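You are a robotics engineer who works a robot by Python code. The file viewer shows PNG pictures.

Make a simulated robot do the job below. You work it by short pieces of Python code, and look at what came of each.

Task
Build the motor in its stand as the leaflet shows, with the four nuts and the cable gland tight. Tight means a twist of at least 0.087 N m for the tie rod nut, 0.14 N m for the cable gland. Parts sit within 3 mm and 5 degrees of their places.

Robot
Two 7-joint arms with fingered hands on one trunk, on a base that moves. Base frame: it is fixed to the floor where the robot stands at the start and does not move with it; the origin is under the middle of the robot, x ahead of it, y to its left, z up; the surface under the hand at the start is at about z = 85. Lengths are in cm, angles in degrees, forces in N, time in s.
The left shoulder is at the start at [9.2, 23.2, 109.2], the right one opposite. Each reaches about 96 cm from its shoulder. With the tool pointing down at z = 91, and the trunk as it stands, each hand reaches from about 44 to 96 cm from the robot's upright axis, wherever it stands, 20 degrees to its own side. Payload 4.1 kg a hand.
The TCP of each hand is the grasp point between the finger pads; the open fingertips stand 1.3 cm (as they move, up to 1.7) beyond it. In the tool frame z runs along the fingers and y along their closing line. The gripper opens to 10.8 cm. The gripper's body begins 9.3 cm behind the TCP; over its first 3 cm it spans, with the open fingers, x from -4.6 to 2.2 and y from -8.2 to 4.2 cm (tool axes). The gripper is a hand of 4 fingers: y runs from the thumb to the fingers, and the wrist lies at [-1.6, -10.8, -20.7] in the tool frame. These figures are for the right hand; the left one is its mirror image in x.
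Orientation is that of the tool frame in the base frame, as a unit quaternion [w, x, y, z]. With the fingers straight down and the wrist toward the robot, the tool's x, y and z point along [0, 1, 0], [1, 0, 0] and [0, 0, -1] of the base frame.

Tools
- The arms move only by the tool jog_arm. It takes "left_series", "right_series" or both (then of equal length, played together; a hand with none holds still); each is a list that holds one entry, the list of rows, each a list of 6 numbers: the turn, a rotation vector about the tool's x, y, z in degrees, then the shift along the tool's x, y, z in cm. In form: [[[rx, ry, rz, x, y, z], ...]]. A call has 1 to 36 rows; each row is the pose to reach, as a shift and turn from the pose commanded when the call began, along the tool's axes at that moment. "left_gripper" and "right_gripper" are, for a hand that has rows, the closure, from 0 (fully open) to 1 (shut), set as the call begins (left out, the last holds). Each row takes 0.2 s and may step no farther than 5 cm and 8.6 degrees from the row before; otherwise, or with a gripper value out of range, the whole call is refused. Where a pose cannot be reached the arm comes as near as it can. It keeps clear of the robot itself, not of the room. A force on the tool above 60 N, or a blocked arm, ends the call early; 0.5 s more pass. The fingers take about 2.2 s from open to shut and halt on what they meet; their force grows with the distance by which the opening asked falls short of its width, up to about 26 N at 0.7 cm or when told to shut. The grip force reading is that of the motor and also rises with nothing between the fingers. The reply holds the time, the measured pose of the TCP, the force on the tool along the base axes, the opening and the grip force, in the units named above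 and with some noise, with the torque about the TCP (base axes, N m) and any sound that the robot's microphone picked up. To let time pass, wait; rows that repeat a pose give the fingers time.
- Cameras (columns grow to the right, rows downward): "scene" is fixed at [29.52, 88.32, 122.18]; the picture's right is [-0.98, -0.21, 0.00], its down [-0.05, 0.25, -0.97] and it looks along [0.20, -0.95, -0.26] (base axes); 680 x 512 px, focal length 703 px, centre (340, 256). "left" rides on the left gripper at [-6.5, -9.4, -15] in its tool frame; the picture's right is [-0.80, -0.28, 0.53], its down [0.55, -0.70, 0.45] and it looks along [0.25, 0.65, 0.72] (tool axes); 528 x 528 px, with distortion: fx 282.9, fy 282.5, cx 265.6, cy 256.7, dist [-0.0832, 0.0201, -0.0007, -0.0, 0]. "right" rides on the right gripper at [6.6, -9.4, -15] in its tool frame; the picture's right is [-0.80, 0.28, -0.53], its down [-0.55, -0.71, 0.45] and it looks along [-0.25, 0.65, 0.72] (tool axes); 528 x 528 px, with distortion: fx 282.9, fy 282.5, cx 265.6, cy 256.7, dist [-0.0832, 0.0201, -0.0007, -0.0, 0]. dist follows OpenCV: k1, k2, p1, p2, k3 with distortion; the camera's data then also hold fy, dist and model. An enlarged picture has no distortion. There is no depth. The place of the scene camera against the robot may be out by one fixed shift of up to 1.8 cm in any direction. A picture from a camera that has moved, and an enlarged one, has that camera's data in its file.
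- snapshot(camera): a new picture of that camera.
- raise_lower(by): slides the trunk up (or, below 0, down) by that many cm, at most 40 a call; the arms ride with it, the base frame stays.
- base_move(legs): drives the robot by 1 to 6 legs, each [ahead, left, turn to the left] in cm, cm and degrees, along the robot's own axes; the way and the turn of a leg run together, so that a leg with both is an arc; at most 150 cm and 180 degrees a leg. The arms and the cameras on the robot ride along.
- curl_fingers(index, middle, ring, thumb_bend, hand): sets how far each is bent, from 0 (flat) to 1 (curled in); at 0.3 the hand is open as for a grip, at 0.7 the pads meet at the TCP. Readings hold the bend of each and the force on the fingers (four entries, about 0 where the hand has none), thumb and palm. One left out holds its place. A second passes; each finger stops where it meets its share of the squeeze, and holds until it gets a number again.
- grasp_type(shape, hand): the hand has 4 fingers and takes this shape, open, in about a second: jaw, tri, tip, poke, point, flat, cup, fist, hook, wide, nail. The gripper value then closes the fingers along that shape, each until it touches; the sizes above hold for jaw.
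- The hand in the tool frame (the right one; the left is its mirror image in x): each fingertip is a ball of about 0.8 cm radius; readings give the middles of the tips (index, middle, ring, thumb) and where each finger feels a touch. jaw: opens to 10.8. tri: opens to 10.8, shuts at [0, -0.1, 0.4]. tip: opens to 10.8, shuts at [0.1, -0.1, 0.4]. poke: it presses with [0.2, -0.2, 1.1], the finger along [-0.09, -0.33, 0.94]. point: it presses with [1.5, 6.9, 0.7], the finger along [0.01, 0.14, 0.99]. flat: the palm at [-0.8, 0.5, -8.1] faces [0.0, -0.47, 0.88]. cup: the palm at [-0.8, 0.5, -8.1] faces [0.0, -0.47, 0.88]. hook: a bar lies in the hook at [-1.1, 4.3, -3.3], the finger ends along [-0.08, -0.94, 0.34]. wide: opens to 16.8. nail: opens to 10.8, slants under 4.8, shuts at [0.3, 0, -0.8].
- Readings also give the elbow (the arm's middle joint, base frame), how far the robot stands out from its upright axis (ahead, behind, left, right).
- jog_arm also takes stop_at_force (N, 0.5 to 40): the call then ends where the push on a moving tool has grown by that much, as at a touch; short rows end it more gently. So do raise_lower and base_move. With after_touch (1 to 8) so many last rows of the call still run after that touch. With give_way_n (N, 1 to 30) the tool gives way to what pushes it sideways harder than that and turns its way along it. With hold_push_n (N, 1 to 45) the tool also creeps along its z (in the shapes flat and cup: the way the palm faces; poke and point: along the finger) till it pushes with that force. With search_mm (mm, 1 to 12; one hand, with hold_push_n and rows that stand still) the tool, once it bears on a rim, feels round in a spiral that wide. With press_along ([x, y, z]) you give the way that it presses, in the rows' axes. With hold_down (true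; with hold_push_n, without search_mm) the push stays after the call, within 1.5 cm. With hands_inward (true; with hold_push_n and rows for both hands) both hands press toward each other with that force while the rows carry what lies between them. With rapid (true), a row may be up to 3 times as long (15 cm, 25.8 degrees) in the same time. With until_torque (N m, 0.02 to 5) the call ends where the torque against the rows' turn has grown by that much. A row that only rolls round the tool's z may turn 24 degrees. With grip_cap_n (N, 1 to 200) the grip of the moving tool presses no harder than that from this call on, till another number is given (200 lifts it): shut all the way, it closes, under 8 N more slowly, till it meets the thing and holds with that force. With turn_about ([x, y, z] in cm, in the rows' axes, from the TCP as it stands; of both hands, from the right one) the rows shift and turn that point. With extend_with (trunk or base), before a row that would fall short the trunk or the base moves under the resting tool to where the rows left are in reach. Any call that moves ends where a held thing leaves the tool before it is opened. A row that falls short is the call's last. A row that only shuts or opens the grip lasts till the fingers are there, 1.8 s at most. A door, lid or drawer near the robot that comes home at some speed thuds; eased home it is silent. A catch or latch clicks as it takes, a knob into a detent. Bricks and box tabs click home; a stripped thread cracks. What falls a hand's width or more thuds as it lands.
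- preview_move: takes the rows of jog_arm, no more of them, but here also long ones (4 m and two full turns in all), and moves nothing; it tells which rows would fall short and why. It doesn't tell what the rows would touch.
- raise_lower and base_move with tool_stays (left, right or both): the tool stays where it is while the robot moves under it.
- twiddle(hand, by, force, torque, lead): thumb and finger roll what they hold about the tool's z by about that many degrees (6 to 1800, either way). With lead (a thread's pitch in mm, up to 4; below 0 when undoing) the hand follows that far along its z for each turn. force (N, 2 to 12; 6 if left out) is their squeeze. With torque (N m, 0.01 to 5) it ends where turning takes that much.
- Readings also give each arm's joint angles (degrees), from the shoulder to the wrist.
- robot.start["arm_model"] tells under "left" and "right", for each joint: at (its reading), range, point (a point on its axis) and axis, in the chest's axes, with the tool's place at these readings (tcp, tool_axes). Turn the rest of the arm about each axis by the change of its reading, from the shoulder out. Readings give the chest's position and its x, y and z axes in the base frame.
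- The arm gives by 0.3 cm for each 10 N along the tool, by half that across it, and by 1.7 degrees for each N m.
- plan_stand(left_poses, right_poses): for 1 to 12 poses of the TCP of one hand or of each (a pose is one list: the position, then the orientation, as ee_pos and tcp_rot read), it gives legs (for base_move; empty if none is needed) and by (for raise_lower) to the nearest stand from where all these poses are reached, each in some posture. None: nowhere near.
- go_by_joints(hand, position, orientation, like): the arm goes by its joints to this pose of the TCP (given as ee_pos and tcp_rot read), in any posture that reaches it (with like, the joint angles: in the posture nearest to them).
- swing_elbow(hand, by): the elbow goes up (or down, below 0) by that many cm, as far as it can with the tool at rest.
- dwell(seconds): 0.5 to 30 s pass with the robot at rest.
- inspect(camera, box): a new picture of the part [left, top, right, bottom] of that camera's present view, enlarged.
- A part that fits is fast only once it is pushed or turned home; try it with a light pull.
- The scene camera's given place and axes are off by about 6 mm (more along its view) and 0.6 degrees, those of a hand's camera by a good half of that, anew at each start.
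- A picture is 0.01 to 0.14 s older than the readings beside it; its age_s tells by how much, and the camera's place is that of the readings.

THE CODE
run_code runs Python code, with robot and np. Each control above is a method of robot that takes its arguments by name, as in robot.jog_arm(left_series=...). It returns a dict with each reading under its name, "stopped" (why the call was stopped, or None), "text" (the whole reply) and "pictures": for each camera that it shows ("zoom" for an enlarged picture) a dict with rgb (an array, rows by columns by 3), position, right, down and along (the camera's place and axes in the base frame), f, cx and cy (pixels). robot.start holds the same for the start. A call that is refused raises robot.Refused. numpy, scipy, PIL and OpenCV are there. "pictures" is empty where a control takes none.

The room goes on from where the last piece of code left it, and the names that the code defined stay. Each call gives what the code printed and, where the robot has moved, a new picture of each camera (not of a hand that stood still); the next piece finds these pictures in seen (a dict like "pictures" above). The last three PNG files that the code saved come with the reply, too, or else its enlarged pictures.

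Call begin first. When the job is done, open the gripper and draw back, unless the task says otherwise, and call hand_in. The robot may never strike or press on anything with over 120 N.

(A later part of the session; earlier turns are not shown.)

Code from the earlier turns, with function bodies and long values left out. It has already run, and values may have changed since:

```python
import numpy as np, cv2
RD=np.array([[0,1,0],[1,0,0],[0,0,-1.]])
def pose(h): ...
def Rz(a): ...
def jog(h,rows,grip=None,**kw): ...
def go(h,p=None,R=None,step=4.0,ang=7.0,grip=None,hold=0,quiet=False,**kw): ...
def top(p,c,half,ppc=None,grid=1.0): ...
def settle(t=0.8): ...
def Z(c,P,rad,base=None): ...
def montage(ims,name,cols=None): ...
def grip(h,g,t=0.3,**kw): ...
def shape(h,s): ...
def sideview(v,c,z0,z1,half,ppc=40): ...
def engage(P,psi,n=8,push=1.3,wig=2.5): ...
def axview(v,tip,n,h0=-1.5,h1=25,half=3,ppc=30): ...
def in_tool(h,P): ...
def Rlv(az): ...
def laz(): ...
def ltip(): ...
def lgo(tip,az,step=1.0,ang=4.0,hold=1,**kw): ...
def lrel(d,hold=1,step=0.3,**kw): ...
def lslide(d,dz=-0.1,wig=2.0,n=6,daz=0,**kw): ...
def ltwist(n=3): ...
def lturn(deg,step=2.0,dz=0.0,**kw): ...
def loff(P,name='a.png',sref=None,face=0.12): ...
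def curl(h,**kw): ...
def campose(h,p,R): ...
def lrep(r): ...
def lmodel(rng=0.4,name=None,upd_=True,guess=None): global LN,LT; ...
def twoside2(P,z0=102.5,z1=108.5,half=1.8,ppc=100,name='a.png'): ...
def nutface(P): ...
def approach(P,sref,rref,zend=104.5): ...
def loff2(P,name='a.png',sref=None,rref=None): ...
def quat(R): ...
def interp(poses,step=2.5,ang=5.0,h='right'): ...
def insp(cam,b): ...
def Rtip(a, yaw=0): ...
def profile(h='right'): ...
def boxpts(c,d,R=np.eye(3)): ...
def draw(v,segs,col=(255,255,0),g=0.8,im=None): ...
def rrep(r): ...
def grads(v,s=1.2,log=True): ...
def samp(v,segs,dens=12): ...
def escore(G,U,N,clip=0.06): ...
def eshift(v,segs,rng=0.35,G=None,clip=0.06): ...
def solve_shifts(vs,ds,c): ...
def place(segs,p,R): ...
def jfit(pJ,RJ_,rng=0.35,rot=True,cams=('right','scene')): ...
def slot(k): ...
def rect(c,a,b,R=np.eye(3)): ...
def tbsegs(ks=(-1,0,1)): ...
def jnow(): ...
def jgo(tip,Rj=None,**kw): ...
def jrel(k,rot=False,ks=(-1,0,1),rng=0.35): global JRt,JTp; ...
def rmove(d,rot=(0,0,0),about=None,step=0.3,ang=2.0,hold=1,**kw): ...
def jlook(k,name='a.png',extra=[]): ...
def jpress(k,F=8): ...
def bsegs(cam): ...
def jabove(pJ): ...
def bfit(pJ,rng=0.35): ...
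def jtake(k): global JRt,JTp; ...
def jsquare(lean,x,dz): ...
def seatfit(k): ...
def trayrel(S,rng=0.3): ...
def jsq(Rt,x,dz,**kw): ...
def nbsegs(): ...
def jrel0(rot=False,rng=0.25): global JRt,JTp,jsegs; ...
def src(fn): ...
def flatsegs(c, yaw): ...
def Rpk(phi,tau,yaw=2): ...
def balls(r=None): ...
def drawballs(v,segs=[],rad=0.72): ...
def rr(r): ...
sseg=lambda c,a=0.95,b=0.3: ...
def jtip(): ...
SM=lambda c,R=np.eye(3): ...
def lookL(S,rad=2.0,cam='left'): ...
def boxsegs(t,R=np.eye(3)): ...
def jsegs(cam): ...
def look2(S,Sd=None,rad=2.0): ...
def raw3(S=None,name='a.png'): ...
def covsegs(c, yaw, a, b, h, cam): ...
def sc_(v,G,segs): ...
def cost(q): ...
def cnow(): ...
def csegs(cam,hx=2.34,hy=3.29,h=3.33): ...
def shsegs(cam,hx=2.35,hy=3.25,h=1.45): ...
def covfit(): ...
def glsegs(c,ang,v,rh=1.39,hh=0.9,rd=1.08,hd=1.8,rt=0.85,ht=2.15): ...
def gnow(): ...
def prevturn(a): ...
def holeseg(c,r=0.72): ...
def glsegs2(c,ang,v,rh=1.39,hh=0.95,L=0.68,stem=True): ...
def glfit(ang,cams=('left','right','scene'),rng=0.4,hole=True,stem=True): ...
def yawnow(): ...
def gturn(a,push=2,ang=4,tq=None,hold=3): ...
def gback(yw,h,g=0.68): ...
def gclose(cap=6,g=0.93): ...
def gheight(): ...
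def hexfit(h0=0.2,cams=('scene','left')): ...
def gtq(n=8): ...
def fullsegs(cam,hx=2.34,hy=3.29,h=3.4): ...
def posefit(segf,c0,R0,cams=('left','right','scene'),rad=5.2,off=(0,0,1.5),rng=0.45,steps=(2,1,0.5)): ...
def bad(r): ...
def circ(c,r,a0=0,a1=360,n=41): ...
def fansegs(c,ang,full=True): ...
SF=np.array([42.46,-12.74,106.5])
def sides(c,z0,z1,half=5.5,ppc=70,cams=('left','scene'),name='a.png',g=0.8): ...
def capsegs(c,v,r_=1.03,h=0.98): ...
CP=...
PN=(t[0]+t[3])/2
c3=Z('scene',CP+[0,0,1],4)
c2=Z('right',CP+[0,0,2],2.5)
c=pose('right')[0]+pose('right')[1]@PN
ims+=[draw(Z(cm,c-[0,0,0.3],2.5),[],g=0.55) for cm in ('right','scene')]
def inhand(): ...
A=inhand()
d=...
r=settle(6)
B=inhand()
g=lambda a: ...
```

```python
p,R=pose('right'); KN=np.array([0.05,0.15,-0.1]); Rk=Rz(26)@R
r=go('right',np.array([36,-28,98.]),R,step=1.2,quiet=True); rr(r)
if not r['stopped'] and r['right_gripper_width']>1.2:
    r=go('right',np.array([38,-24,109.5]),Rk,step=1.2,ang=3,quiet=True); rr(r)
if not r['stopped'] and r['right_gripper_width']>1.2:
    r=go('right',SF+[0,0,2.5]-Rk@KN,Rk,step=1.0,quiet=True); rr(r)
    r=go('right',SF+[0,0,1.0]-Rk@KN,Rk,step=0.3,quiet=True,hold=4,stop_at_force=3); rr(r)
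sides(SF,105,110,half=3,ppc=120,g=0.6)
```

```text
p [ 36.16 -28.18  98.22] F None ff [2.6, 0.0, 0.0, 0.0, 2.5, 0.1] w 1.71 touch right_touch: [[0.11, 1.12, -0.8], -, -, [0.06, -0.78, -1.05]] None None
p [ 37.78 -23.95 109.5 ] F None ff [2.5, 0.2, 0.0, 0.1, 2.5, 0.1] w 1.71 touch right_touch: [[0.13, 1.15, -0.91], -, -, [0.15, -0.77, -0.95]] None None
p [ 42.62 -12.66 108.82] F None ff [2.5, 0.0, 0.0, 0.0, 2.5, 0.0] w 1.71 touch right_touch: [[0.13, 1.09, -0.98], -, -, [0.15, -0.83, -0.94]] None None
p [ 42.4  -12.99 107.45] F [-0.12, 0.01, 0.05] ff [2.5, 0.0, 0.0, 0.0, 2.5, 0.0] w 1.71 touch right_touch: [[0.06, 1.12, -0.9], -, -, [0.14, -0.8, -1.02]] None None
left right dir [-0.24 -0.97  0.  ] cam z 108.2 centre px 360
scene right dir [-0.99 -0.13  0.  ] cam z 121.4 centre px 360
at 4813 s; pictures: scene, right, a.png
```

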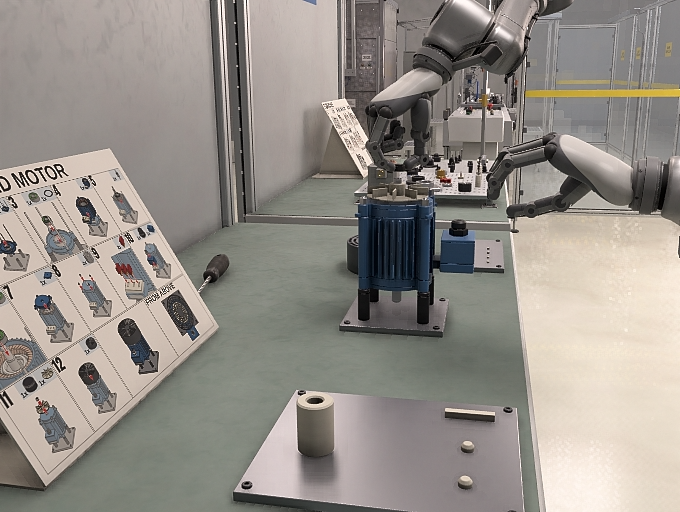

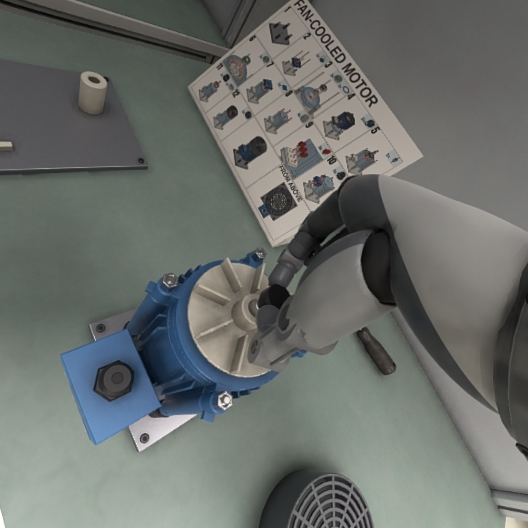

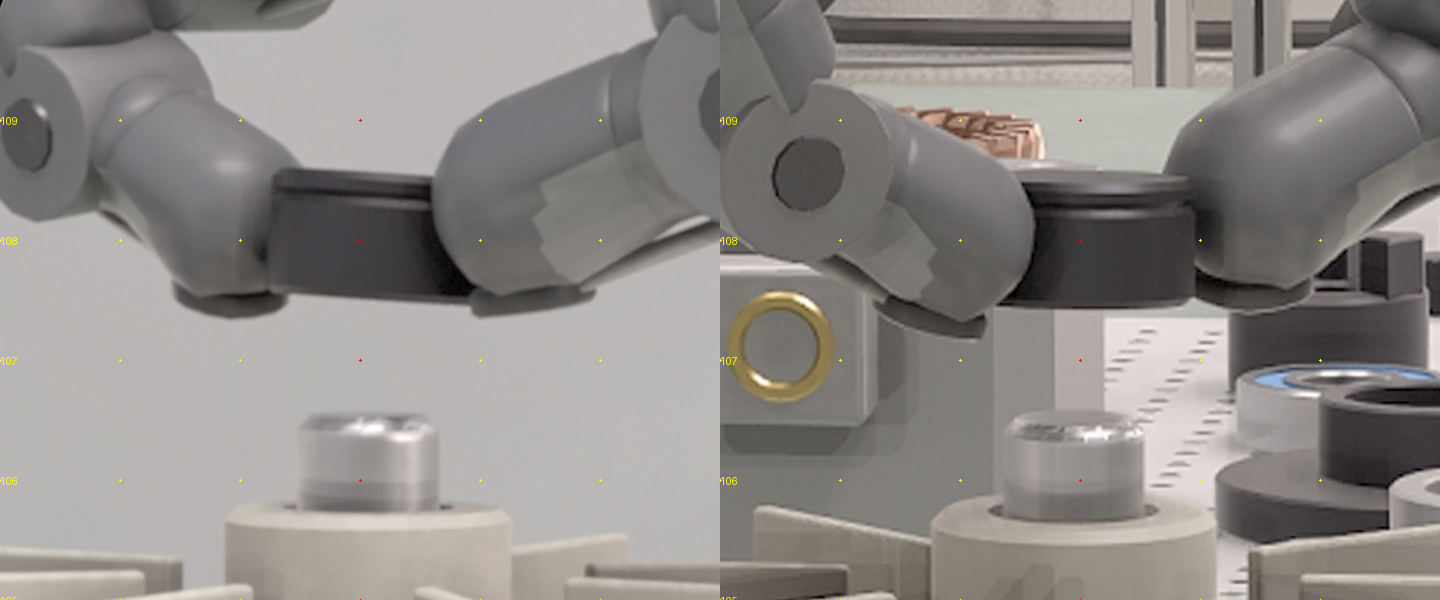

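```python
r=rmove([0.0,0.16,-0.65],rot=(-2.7,1.3,0),about=KN,step=0.1,ang=0.6,hold=4,stop_at_force=2.5); rr(r)
sides(SF,105,110,half=3,ppc=120,g=0.6)
```

```text
p [ 42.27 -12.93 106.67] F [-0.13, 0.12, -0.04] ff [2.4, 0.1, 0.0, 0.0, 2.4, 0.1] w 1.71 touch right_touch: [[0.07, 1.06, -0.93], -, -, [0.08, -0.8, -0.98]] None None
left right dir [-0.24 -0.97  0.  ] cam z 108.2 centre px 360
scene right dir [-0.99 -0.13  0.  ] cam z 121.4 centre px 360
at 4816 s; pictures: scene, right, a.png
```

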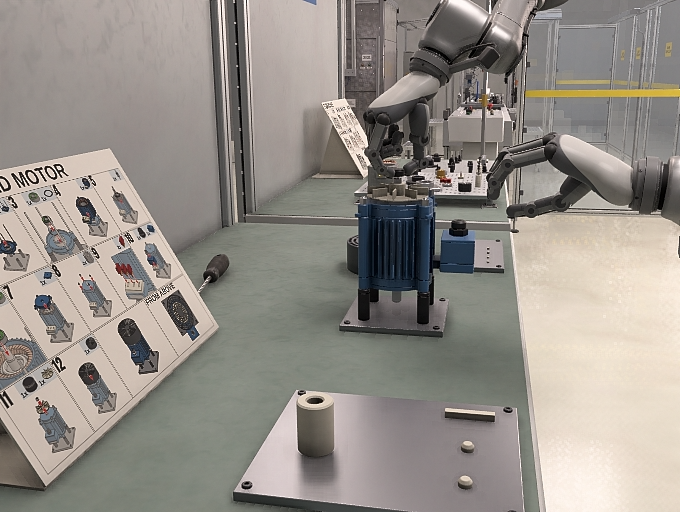

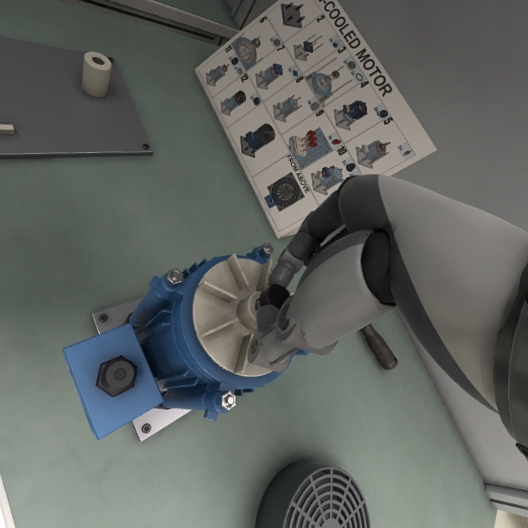

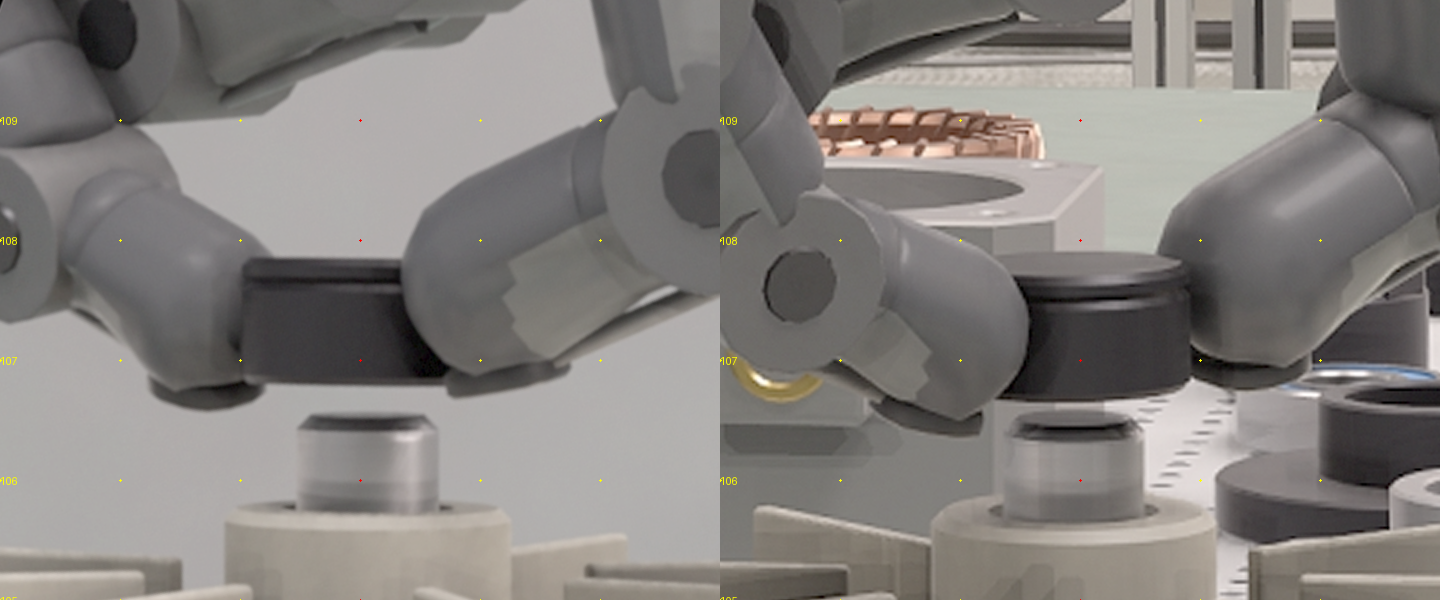

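```python
for i in range(9):
    r=rmove([0,-0.02 if i==0 else 0,-0.11],step=0.055,hold=4); rr(r)
    if np.linalg.norm(r['right_mean force'])>1.0 or r.get('heard'): break
sides(SF,105,110,half=3,ppc=120,g=0.6)
```

```text
p [ 42.37 -12.99 106.68] F [0.03, 0.25, -0.11] ff [2.4, 0.0, 0.0, 0.1, 2.6, 0.1] w 1.71 touch right_touch: [[0.04, 1.14, -0.9], -, -, [0.14, -0.78, -0.97]] None None
p [ 42.27 -12.86 106.65] F [-0.03, 0.09, -0.16] ff [2.5, 0.1, 0.0, 0.1, 2.4, 0.0] w 1.71 touch right_touch: [[0.12, 1.11, -0.91], -, -, [0.09, -0.79, -0.99]] None None
p [ 42.29 -12.85 106.35] F [0.12, -0.14, 0.35] ff [2.5, 0.0, 0.1, 0.0, 2.5, 0.0] w 1.71 touch right_touch: [[0.03, 1.08, -0.85], -, -, [0.12, -0.75, -1.02]] None None
p [ 42.38 -12.9  106.25] F [0.07, 0.02, 0.08] ff [2.4, 0.0, 0.0, 0.0, 2.6, 0.1] w 1.71 touch right_touch: [[0.05, 1.09, -0.93], -, -, [0.11, -0.8, -0.99]] None None
p [ 42.36 -12.78 106.3 ] F [-0.49, 0.04, 1.01] ff [2.3, 0.1, 0.0, 0.1, 2.9, 0.0] w 1.73 touch right_touch: [[0.14, 1.13, -0.92], -, -, [0.13, -0.77, -0.91]] None None
left right dir [-0.24 -0.97  0.  ] cam z 108.2 centre px 360
scene right dir [-0.99 -0.13  0.  ] cam z 121.4 centre px 360
at 4822 s; pictures: scene, right, a.png
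```

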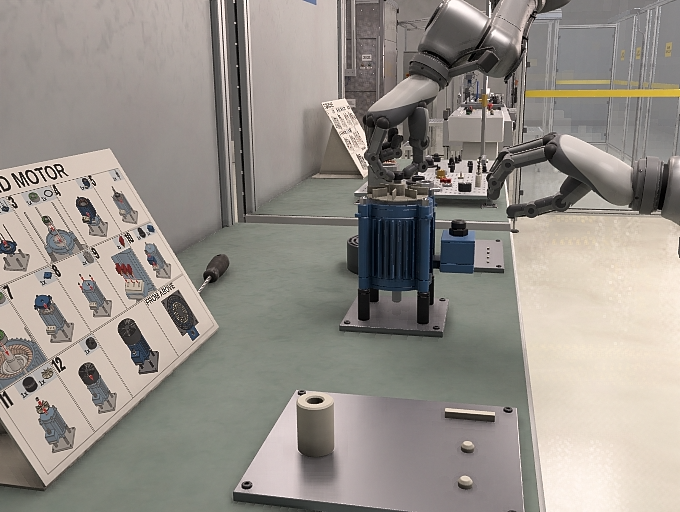

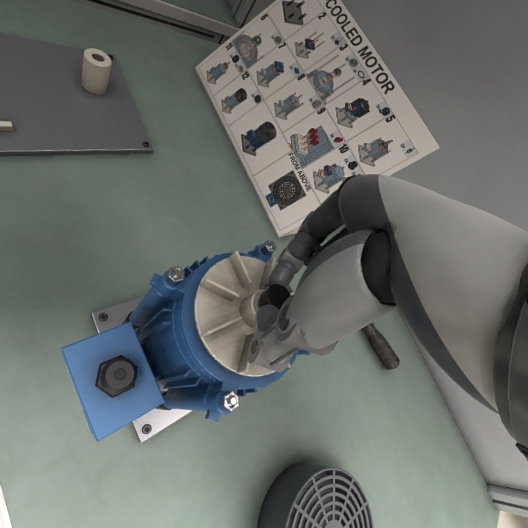

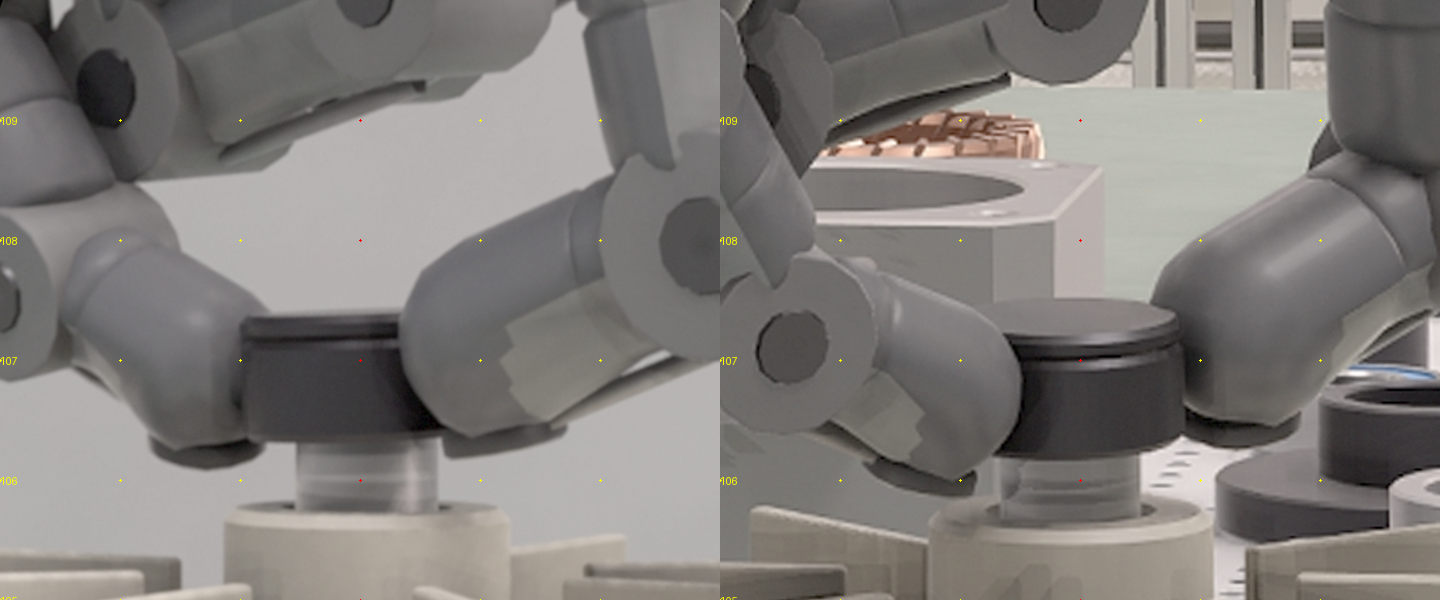

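```python
r=rmove([-0.06,-0.02,0],step=0.03,hold=4); rr(r)
for i in range(4):
    r=rmove([0,0,-0.1],step=0.05,hold=4); rr(r)
    if np.linalg.norm(r['right_mean force'])>2.2 or r.get('heard'): break
sides(SF,105,110,half=3,ppc=120,g=0.6)
```

```text
p [ 42.33 -12.95 106.4 ] F [0.26, 0.14, -0.02] ff [2.2, 0.0, 0.0, 0.0, 2.2, 0.0] w 1.73 touch right_touch: [[0.17, 1.13, -0.9], -, -, [-0.01, -0.78, -0.94]] None None
p [ 42.4  -13.04 106.27] F [0.51, 0.19, -0.24] ff [2.4, 0.1, 0.0, 0.0, 2.1, 0.1] w 1.73 touch right_touch: [[0.1, 1.11, -0.86], -, -, [-0.03, -0.78, -0.92]] None None
p [ 42.29 -12.83 106.1 ] F [0.42, 0.26, 0.28] ff [2.5, 0.0, 0.1, 0.0, 1.9, 0.0] w 1.73 touch right_touch: [[0.15, 1.1, -0.87], -, -, [-0.08, -0.81, -0.81]] None None
p [ 42.29 -12.83 106.09] F [0.41, 0.62, -0.08] ff [2.4, 0.0, 0.0, 0.0, 1.5, 0.0] w 1.68 touch right_touch: [[0.06, 1.04, -0.91], -, -, [-0.15, -0.78, -0.91]] None None
p [ 42.28 -12.92 105.97] F [-0.13, 0.89, 1.42] ff [2.4, 0.0, 0.0, 0.0, 2.1, 0.1] w 1.63 touch right_touch: [[0.13, 1.19, -0.79], -, -, [-0.13, -0.78, -0.89]] None None
left right dir [-0.24 -0.97  0.  ] cam z 108.2 centre px 360
scene right dir [-0.99 -0.13  0.  ] cam z 121.4 centre px 360
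at 4829 s; pictures: scene, right, a.png
```

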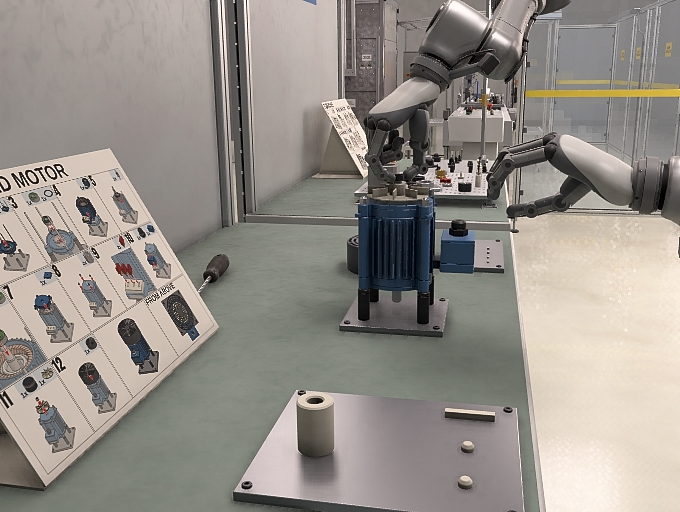

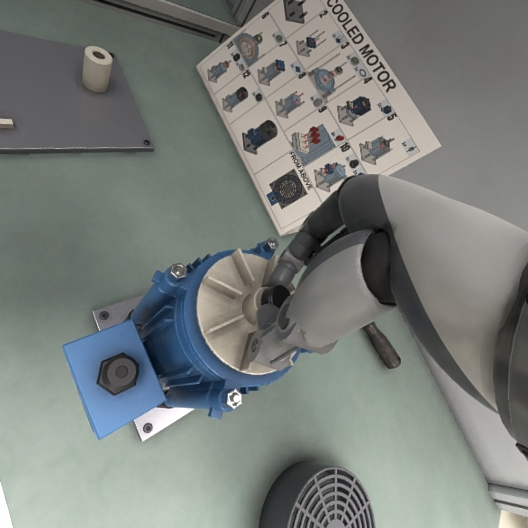

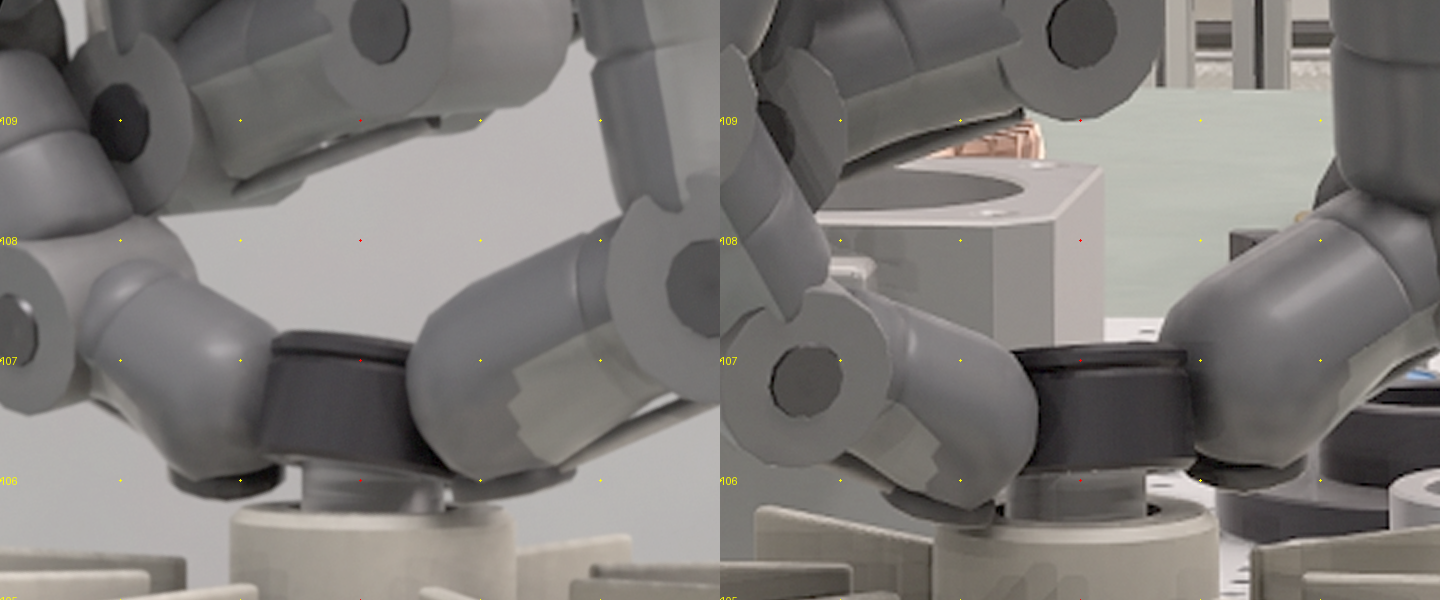

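```python
r=rmove([0,0.09,0],step=0.03,hold=4); rr(r)
sides(SF,105,109,half=3,ppc=110,g=0.6,name='b.png')
r=jog('right',[[0]*6]*4,grip=0.72); rr(r)
r=rmove([0,0,2.5],step=0.4,hold=2); rr(r)
sides(SF,105,109,half=3,ppc=110,g=0.6)
```

```text
p [ 42.14 -12.82 105.91] F [-0.38, 0.05, 0.07] ff [1.8, 0.0, 0.0, 0.1, 1.9, 0.1] w 1.58 touch right_touch: [[0.01, 1.06, -0.87], -, -, [-0.12, -0.81, -0.87]] None None
left right dir [-0.24 -0.97  0.  ] cam z 108.2 centre px 330
scene right dir [-0.99 -0.13  0.  ] cam z 121.4 centre px 330
p [ 42.16 -12.83 105.92] F [0.0, 0.26, 0.04] ff [0.0, 0.0, 0.0, 0.1, 0.1, 0.0] w 2.96 touch  None None
p [ 42.34 -12.81 108.38] F [-0.27, -0.22, 0.24] ff [0.0, 0.0, 0.1, 0.0, 0.0, 0.0] w 2.96 touch  None None
left right dir [-0.24 -0.97  0.  ] cam z 108.2 centre px 330
scene right dir [-0.99 -0.13  0.  ] cam z 121.4 centre px 330
at 4834 s; pictures: scene, right, b.png, a.png
```

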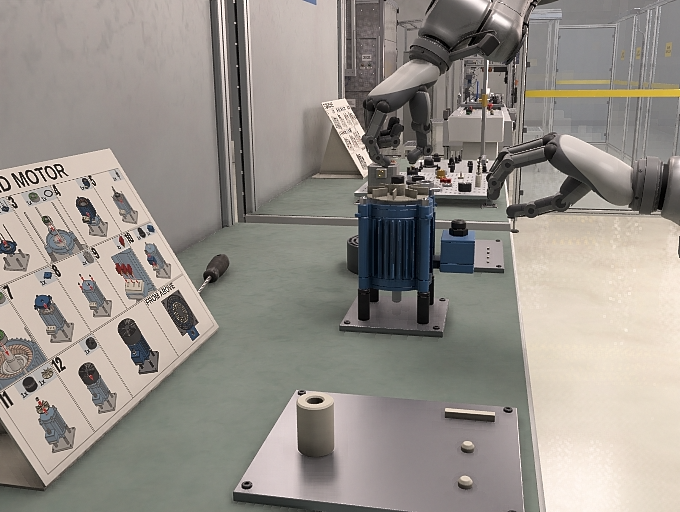

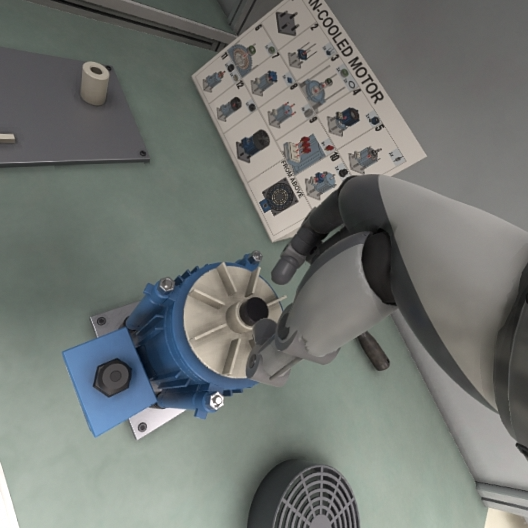

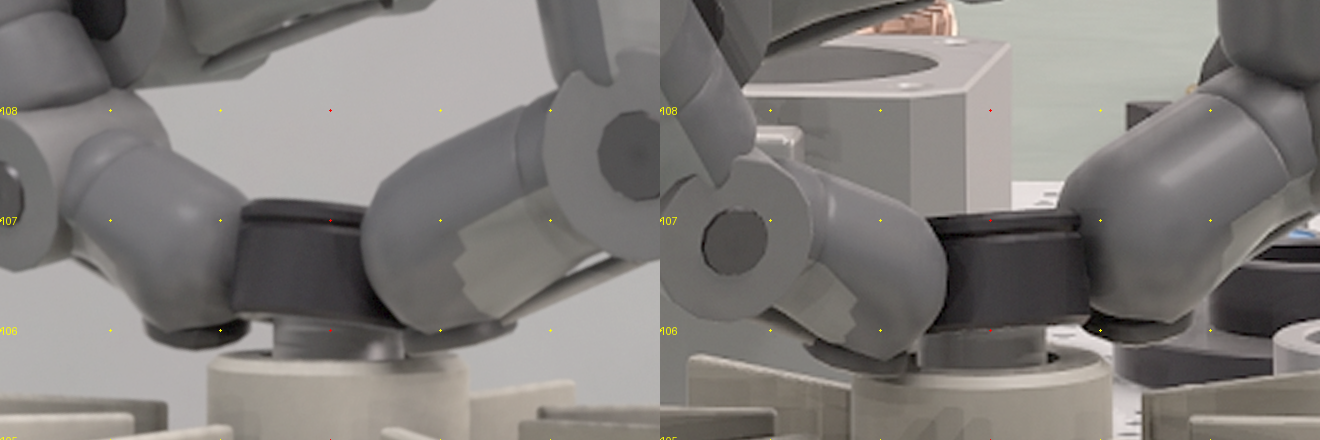

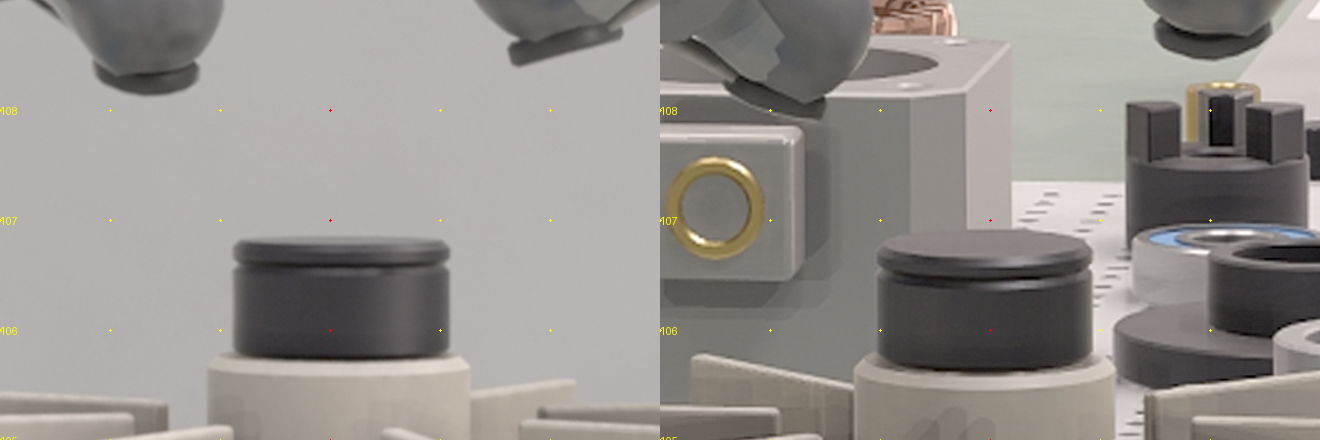

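```python
r=rmove([0,0,3],step=0.8,hold=0)
r=shape('right','poke'); print(r['right_fingertips'])
PK=np.array([0.2,-0.2,1.1]); Rpo=Rz(30)@RD
top_=np.array([42.45,-12.8,106.8])
r=go('right',top_+[0,0,1.0]-Rpo@PK,Rpo,step=0.6,quiet=True,hold=3,stop_at_force=3); rr(r)
sides(SF,105,110,half=3,ppc=110,g=0.6)
```

```text
[[0.18, 0.37, 0.52], [-1.05, -0.44, -4.82], [-2.74, -0.82, -5.66], [0.56, -0.13, -4.2]]
p [ 42.43 -12.71 108.91] F [-0.19, 0.08, -0.14] ff [0.0, 0.0, 0.0, 0.1, 0.1, 0.1] w 0.03 touch  None None
left right dir [-0.24 -0.97  0.  ] cam z 108.2 centre px 330
scene right dir [-0.99 -0.13  0.  ] cam z 121.4 centre px 330
at 4839 s; pictures: scene, right, a.png
```

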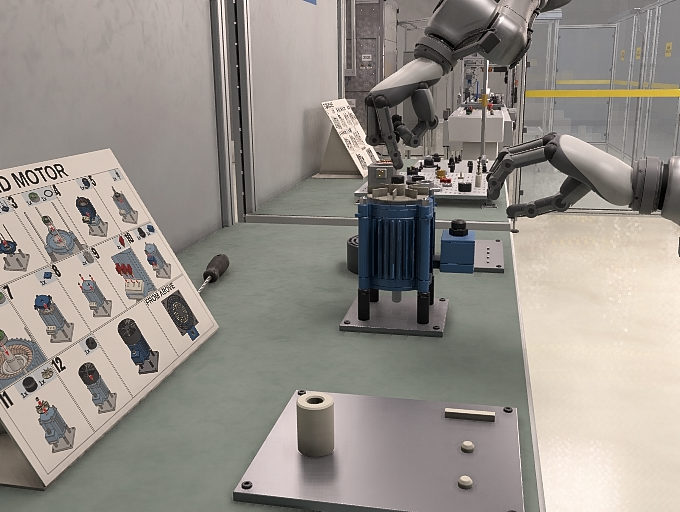

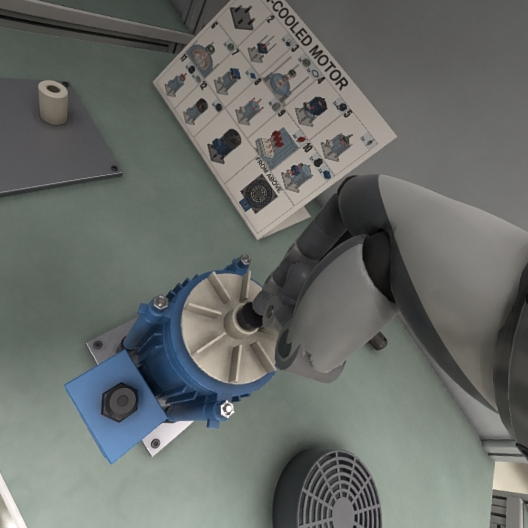

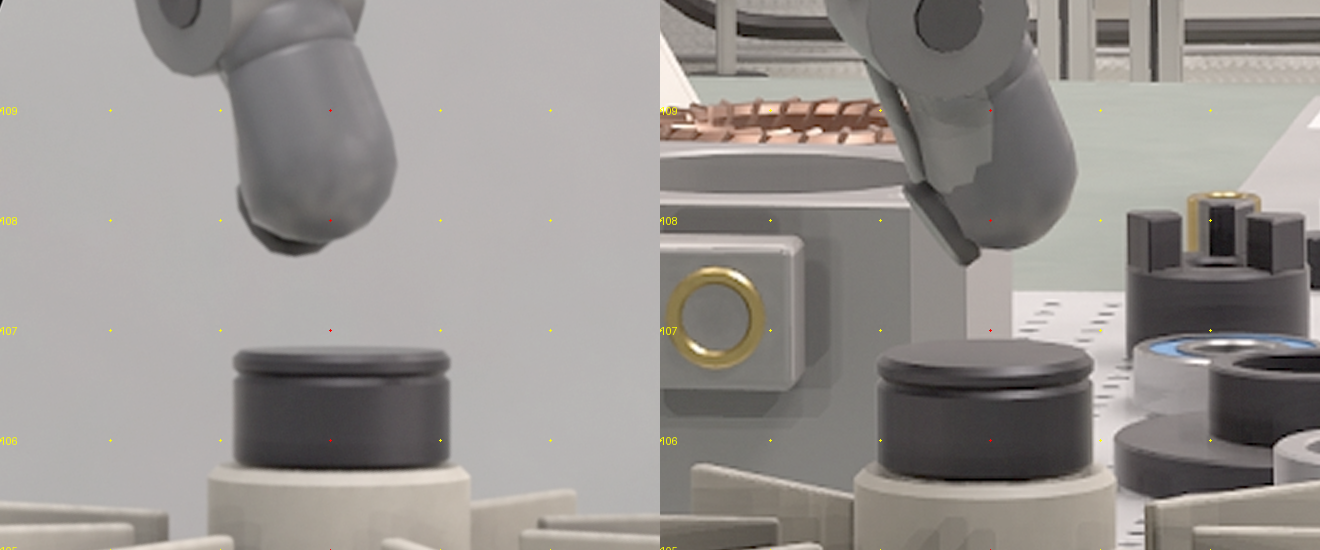

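```python
r=rmove([-0.08,-0.35,-0.4],step=0.15,hold=1)
r=rmove([0,0,-0.8],step=0.06,hold=0,stop_at_force=3); rr(r)
R=pose('right')[1]; dn=[float(a) for a in R.T@np.array([0,0,-1.])]
r=jog('right',[[0]*6]*10,hold_push_n=8,press_along=dn); rr(r)
sides(SF,105,109,half=3,ppc=110,g=0.6,name='b.png')
r=rmove([0,0,0.8],step=0.2,hold=0); r=rmove([0,0,4],step=1,hold=2)
sides(SF,102.5,108,half=5.5,ppc=65,g=0.7)
```

```text
p [ 42.4  -13.26 107.97] F None ff [0.9, 0.1, 0.0, 0.1, 0.0, 0.1] w 0.03 touch right_touch: [[0.47, 0.48, 1.19], -, -, -] stopped in row 14 (right hand): the force on the tool changed by as much as was asked; the commanded pose now lies on the row's line, as far along as the tool got None
p [ 42.39 -13.23 107.95] F [0.22, -0.54, 7.56] ff [8.7, 0.1, 0.1, 0.0, 0.1, 0.1] w 0.03 touch right_touch: [[0.43, 0.44, 1.28], -, -, -] None snap
left right dir [-0.24 -0.97  0.  ] cam z 108.2 centre px 330
scene right dir [-0.99 -0.13  0.  ] cam z 121.4 centre px 330
left right dir [-0.24 -0.97  0.  ] cam z 108.2 centre px 357.5
scene right dir [-0.99 -0.13  0.  ] cam z 121.4 centre px 357.5
at 4848 s; pictures: scene, right, b.png, a.png
```

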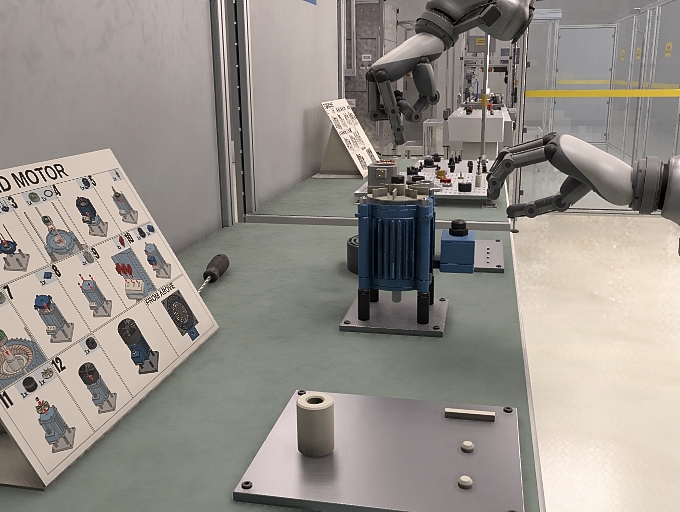

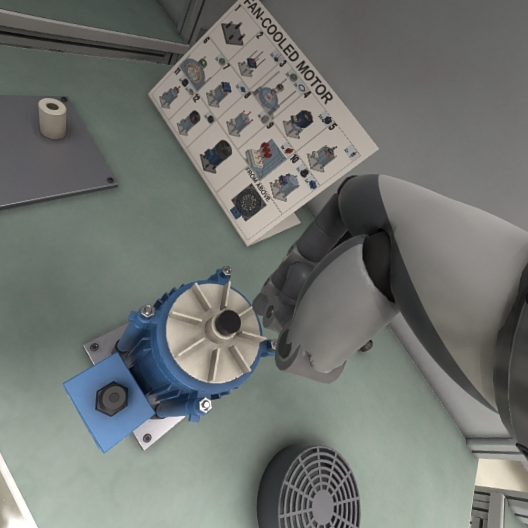

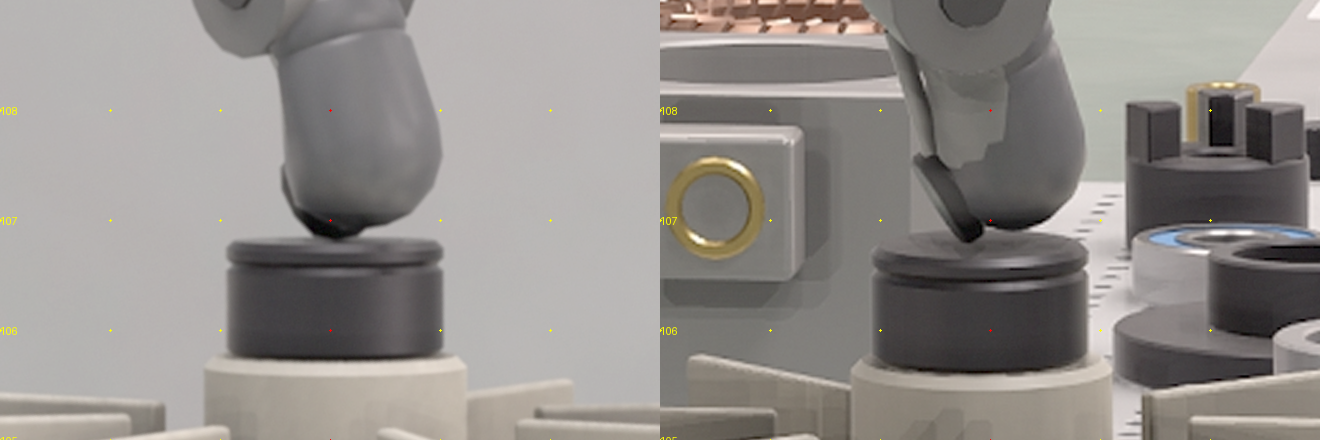

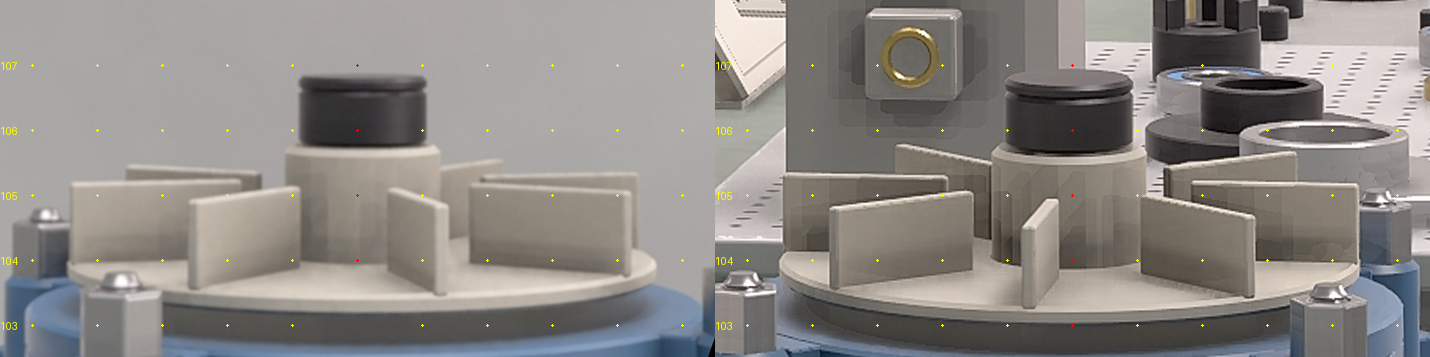

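```python
i1=robot.inspect(camera='right',box=[222,178,272,228])['pictures']['zoom']
FC=np.array([49,-41,85.25])
r=go('right',np.array([46,-30,112.]),Rpk(0,0,10),step=3,ang=7,quiet=True)
r=shape('right','wide')
r=go('right',np.array([52,-50,106.]),Rpk(0,0,0),step=3,ang=7,quiet=True,hold=2); k1=Z('right',FC+[0,0,3],9.5)
r=go('right',np.array([56,-37,104.]),Rpk(0,0,75),step=3,ang=7,quiet=True,hold=2); k2=Z('right',FC+[0,0,3],9.5)
montage([top(k1,np.array([49,-41,90.5]),9,ppc=38),top(k2,np.array([49,-41,90.5]),9,ppc=38),draw(i1,[]),draw(k1,[],g=0.7)],'a.png',2)
```

```text
at 4856 s; pictures: scene, right, a.png
```

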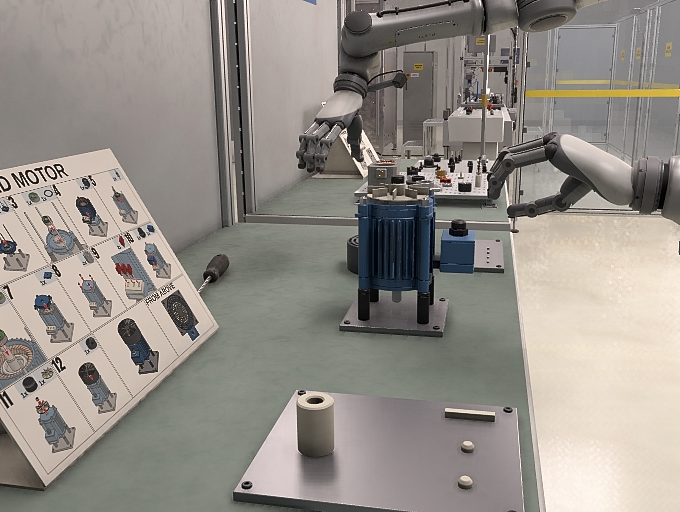

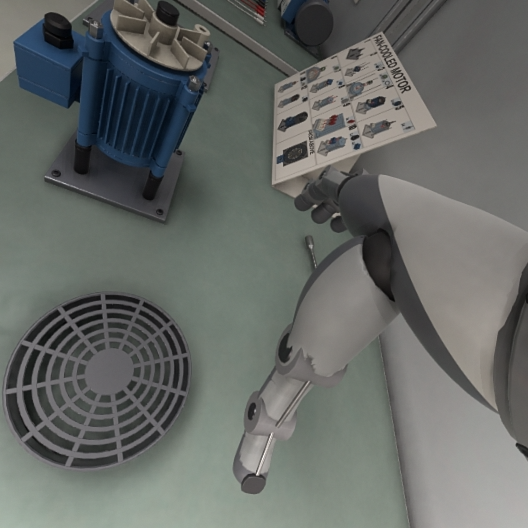

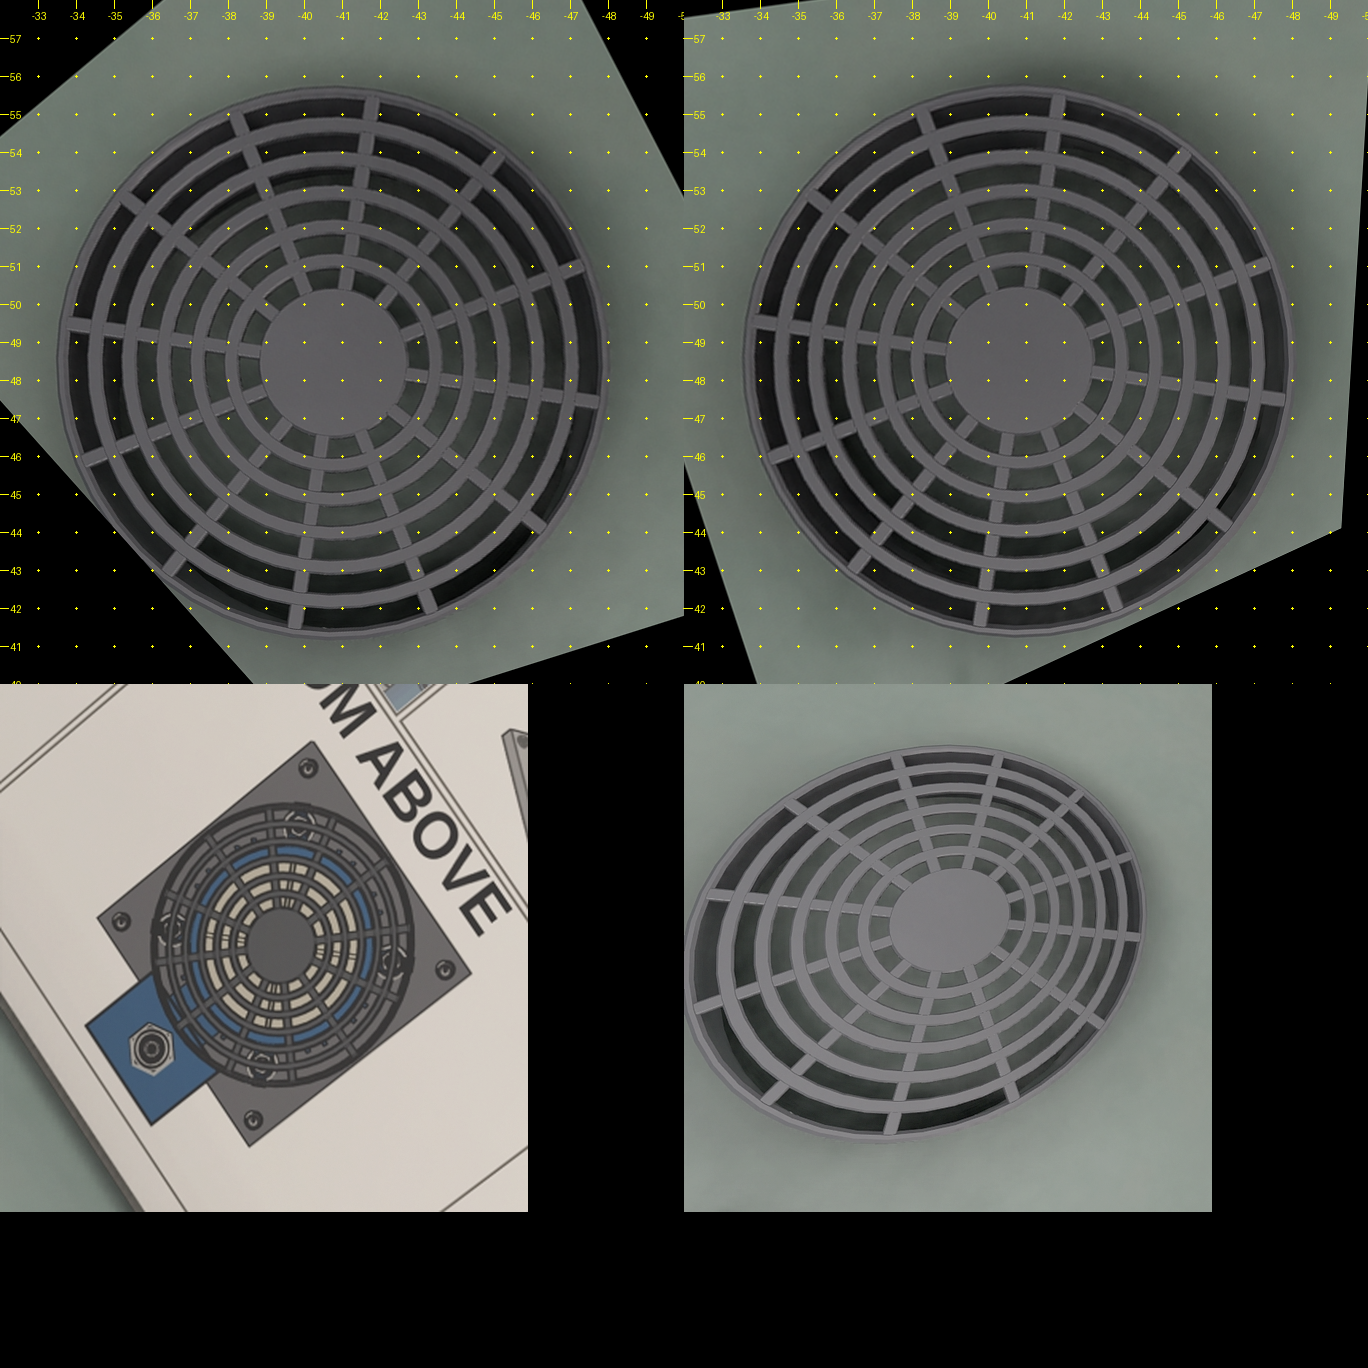

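```python
r=go('right',np.array([48.5,-40.8,102.]),Rpk(0,0,20),step=3,ang=7,quiet=True)
r=grip('right',0.16,grip_cap_n=14); t1=np.array(r['right_fingertips'])
r=grip('right',0.0); t0=np.array(r['right_fingertips'])
```

```text
grip 0.16 w 14.24 gf 0.0 ff [0.0, 0.1, 0.0, 0.1, 0.1, 0.0] tips [[0.86, 7.7, -0.75], [-1.06, 7.82, -0.65], [-2.9, 7.89, -1.15], [-0.87, -7.67, -0.45]] F [-0.2, -0.4, 0.2]
grip 0.0 w 16.77 gf 0.1 ff [0.0, 0.0, 0.0, 0.0, 0.0, 0.1] tips [[0.9, 9.09, -1.92], [-0.98, 9.14, -1.99], [-2.84, 9.16, -2.3], [-0.94, -8.98, -1.67]] F [-0.3, -0.4, -0.3]
at 4862 s; pictures: scene, right
```

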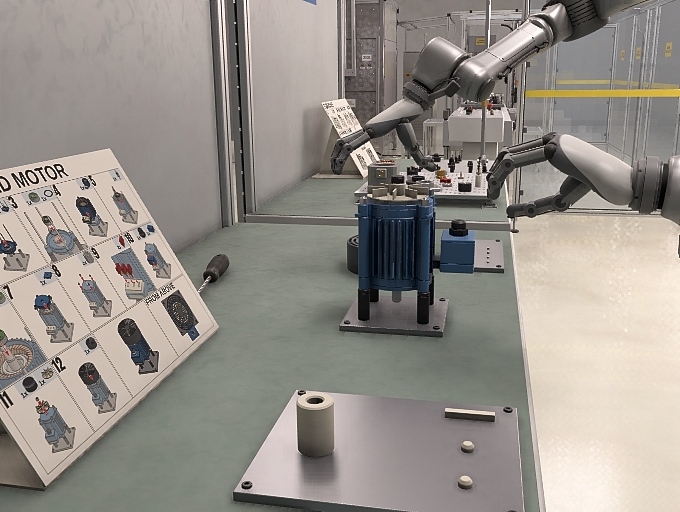

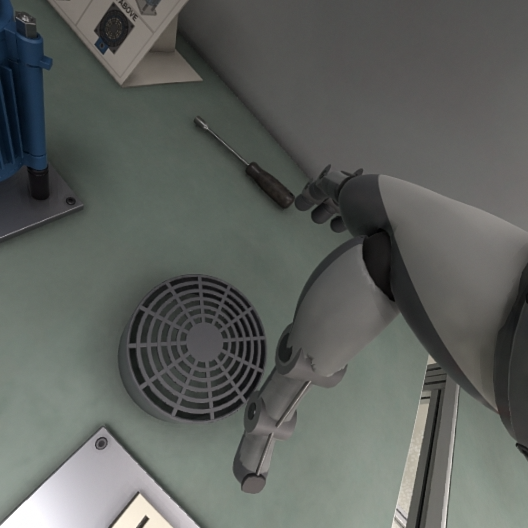

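```python
r=go('right',np.array([52,-36,112.]),Rpk(0,0,7),step=3,ang=7,quiet=True)
r=grip('right',0.16)
p,R=pose('right'); v=Z('scene',p+[0,0,4],12)
im=sideview(v,p,p[2]-3,p[2]+13,12,45)
montage([im],'a.png'); print(p)
```

```text
grip 0.16 w 14.01 gf 0.0 ff [0.0, 0.1, 0.0, 0.1, 0.0, 0.0] tips [[0.99, 7.74, -0.68], [-1.01, 7.75, -0.68], [-2.7, 7.92, -1.09], [-0.85, -7.58, -0.52]] F [0.0, 0.9, -0.8]
[ 51.76 -35.69 112.18]
at 4865 s; pictures: scene, right, a.png
```

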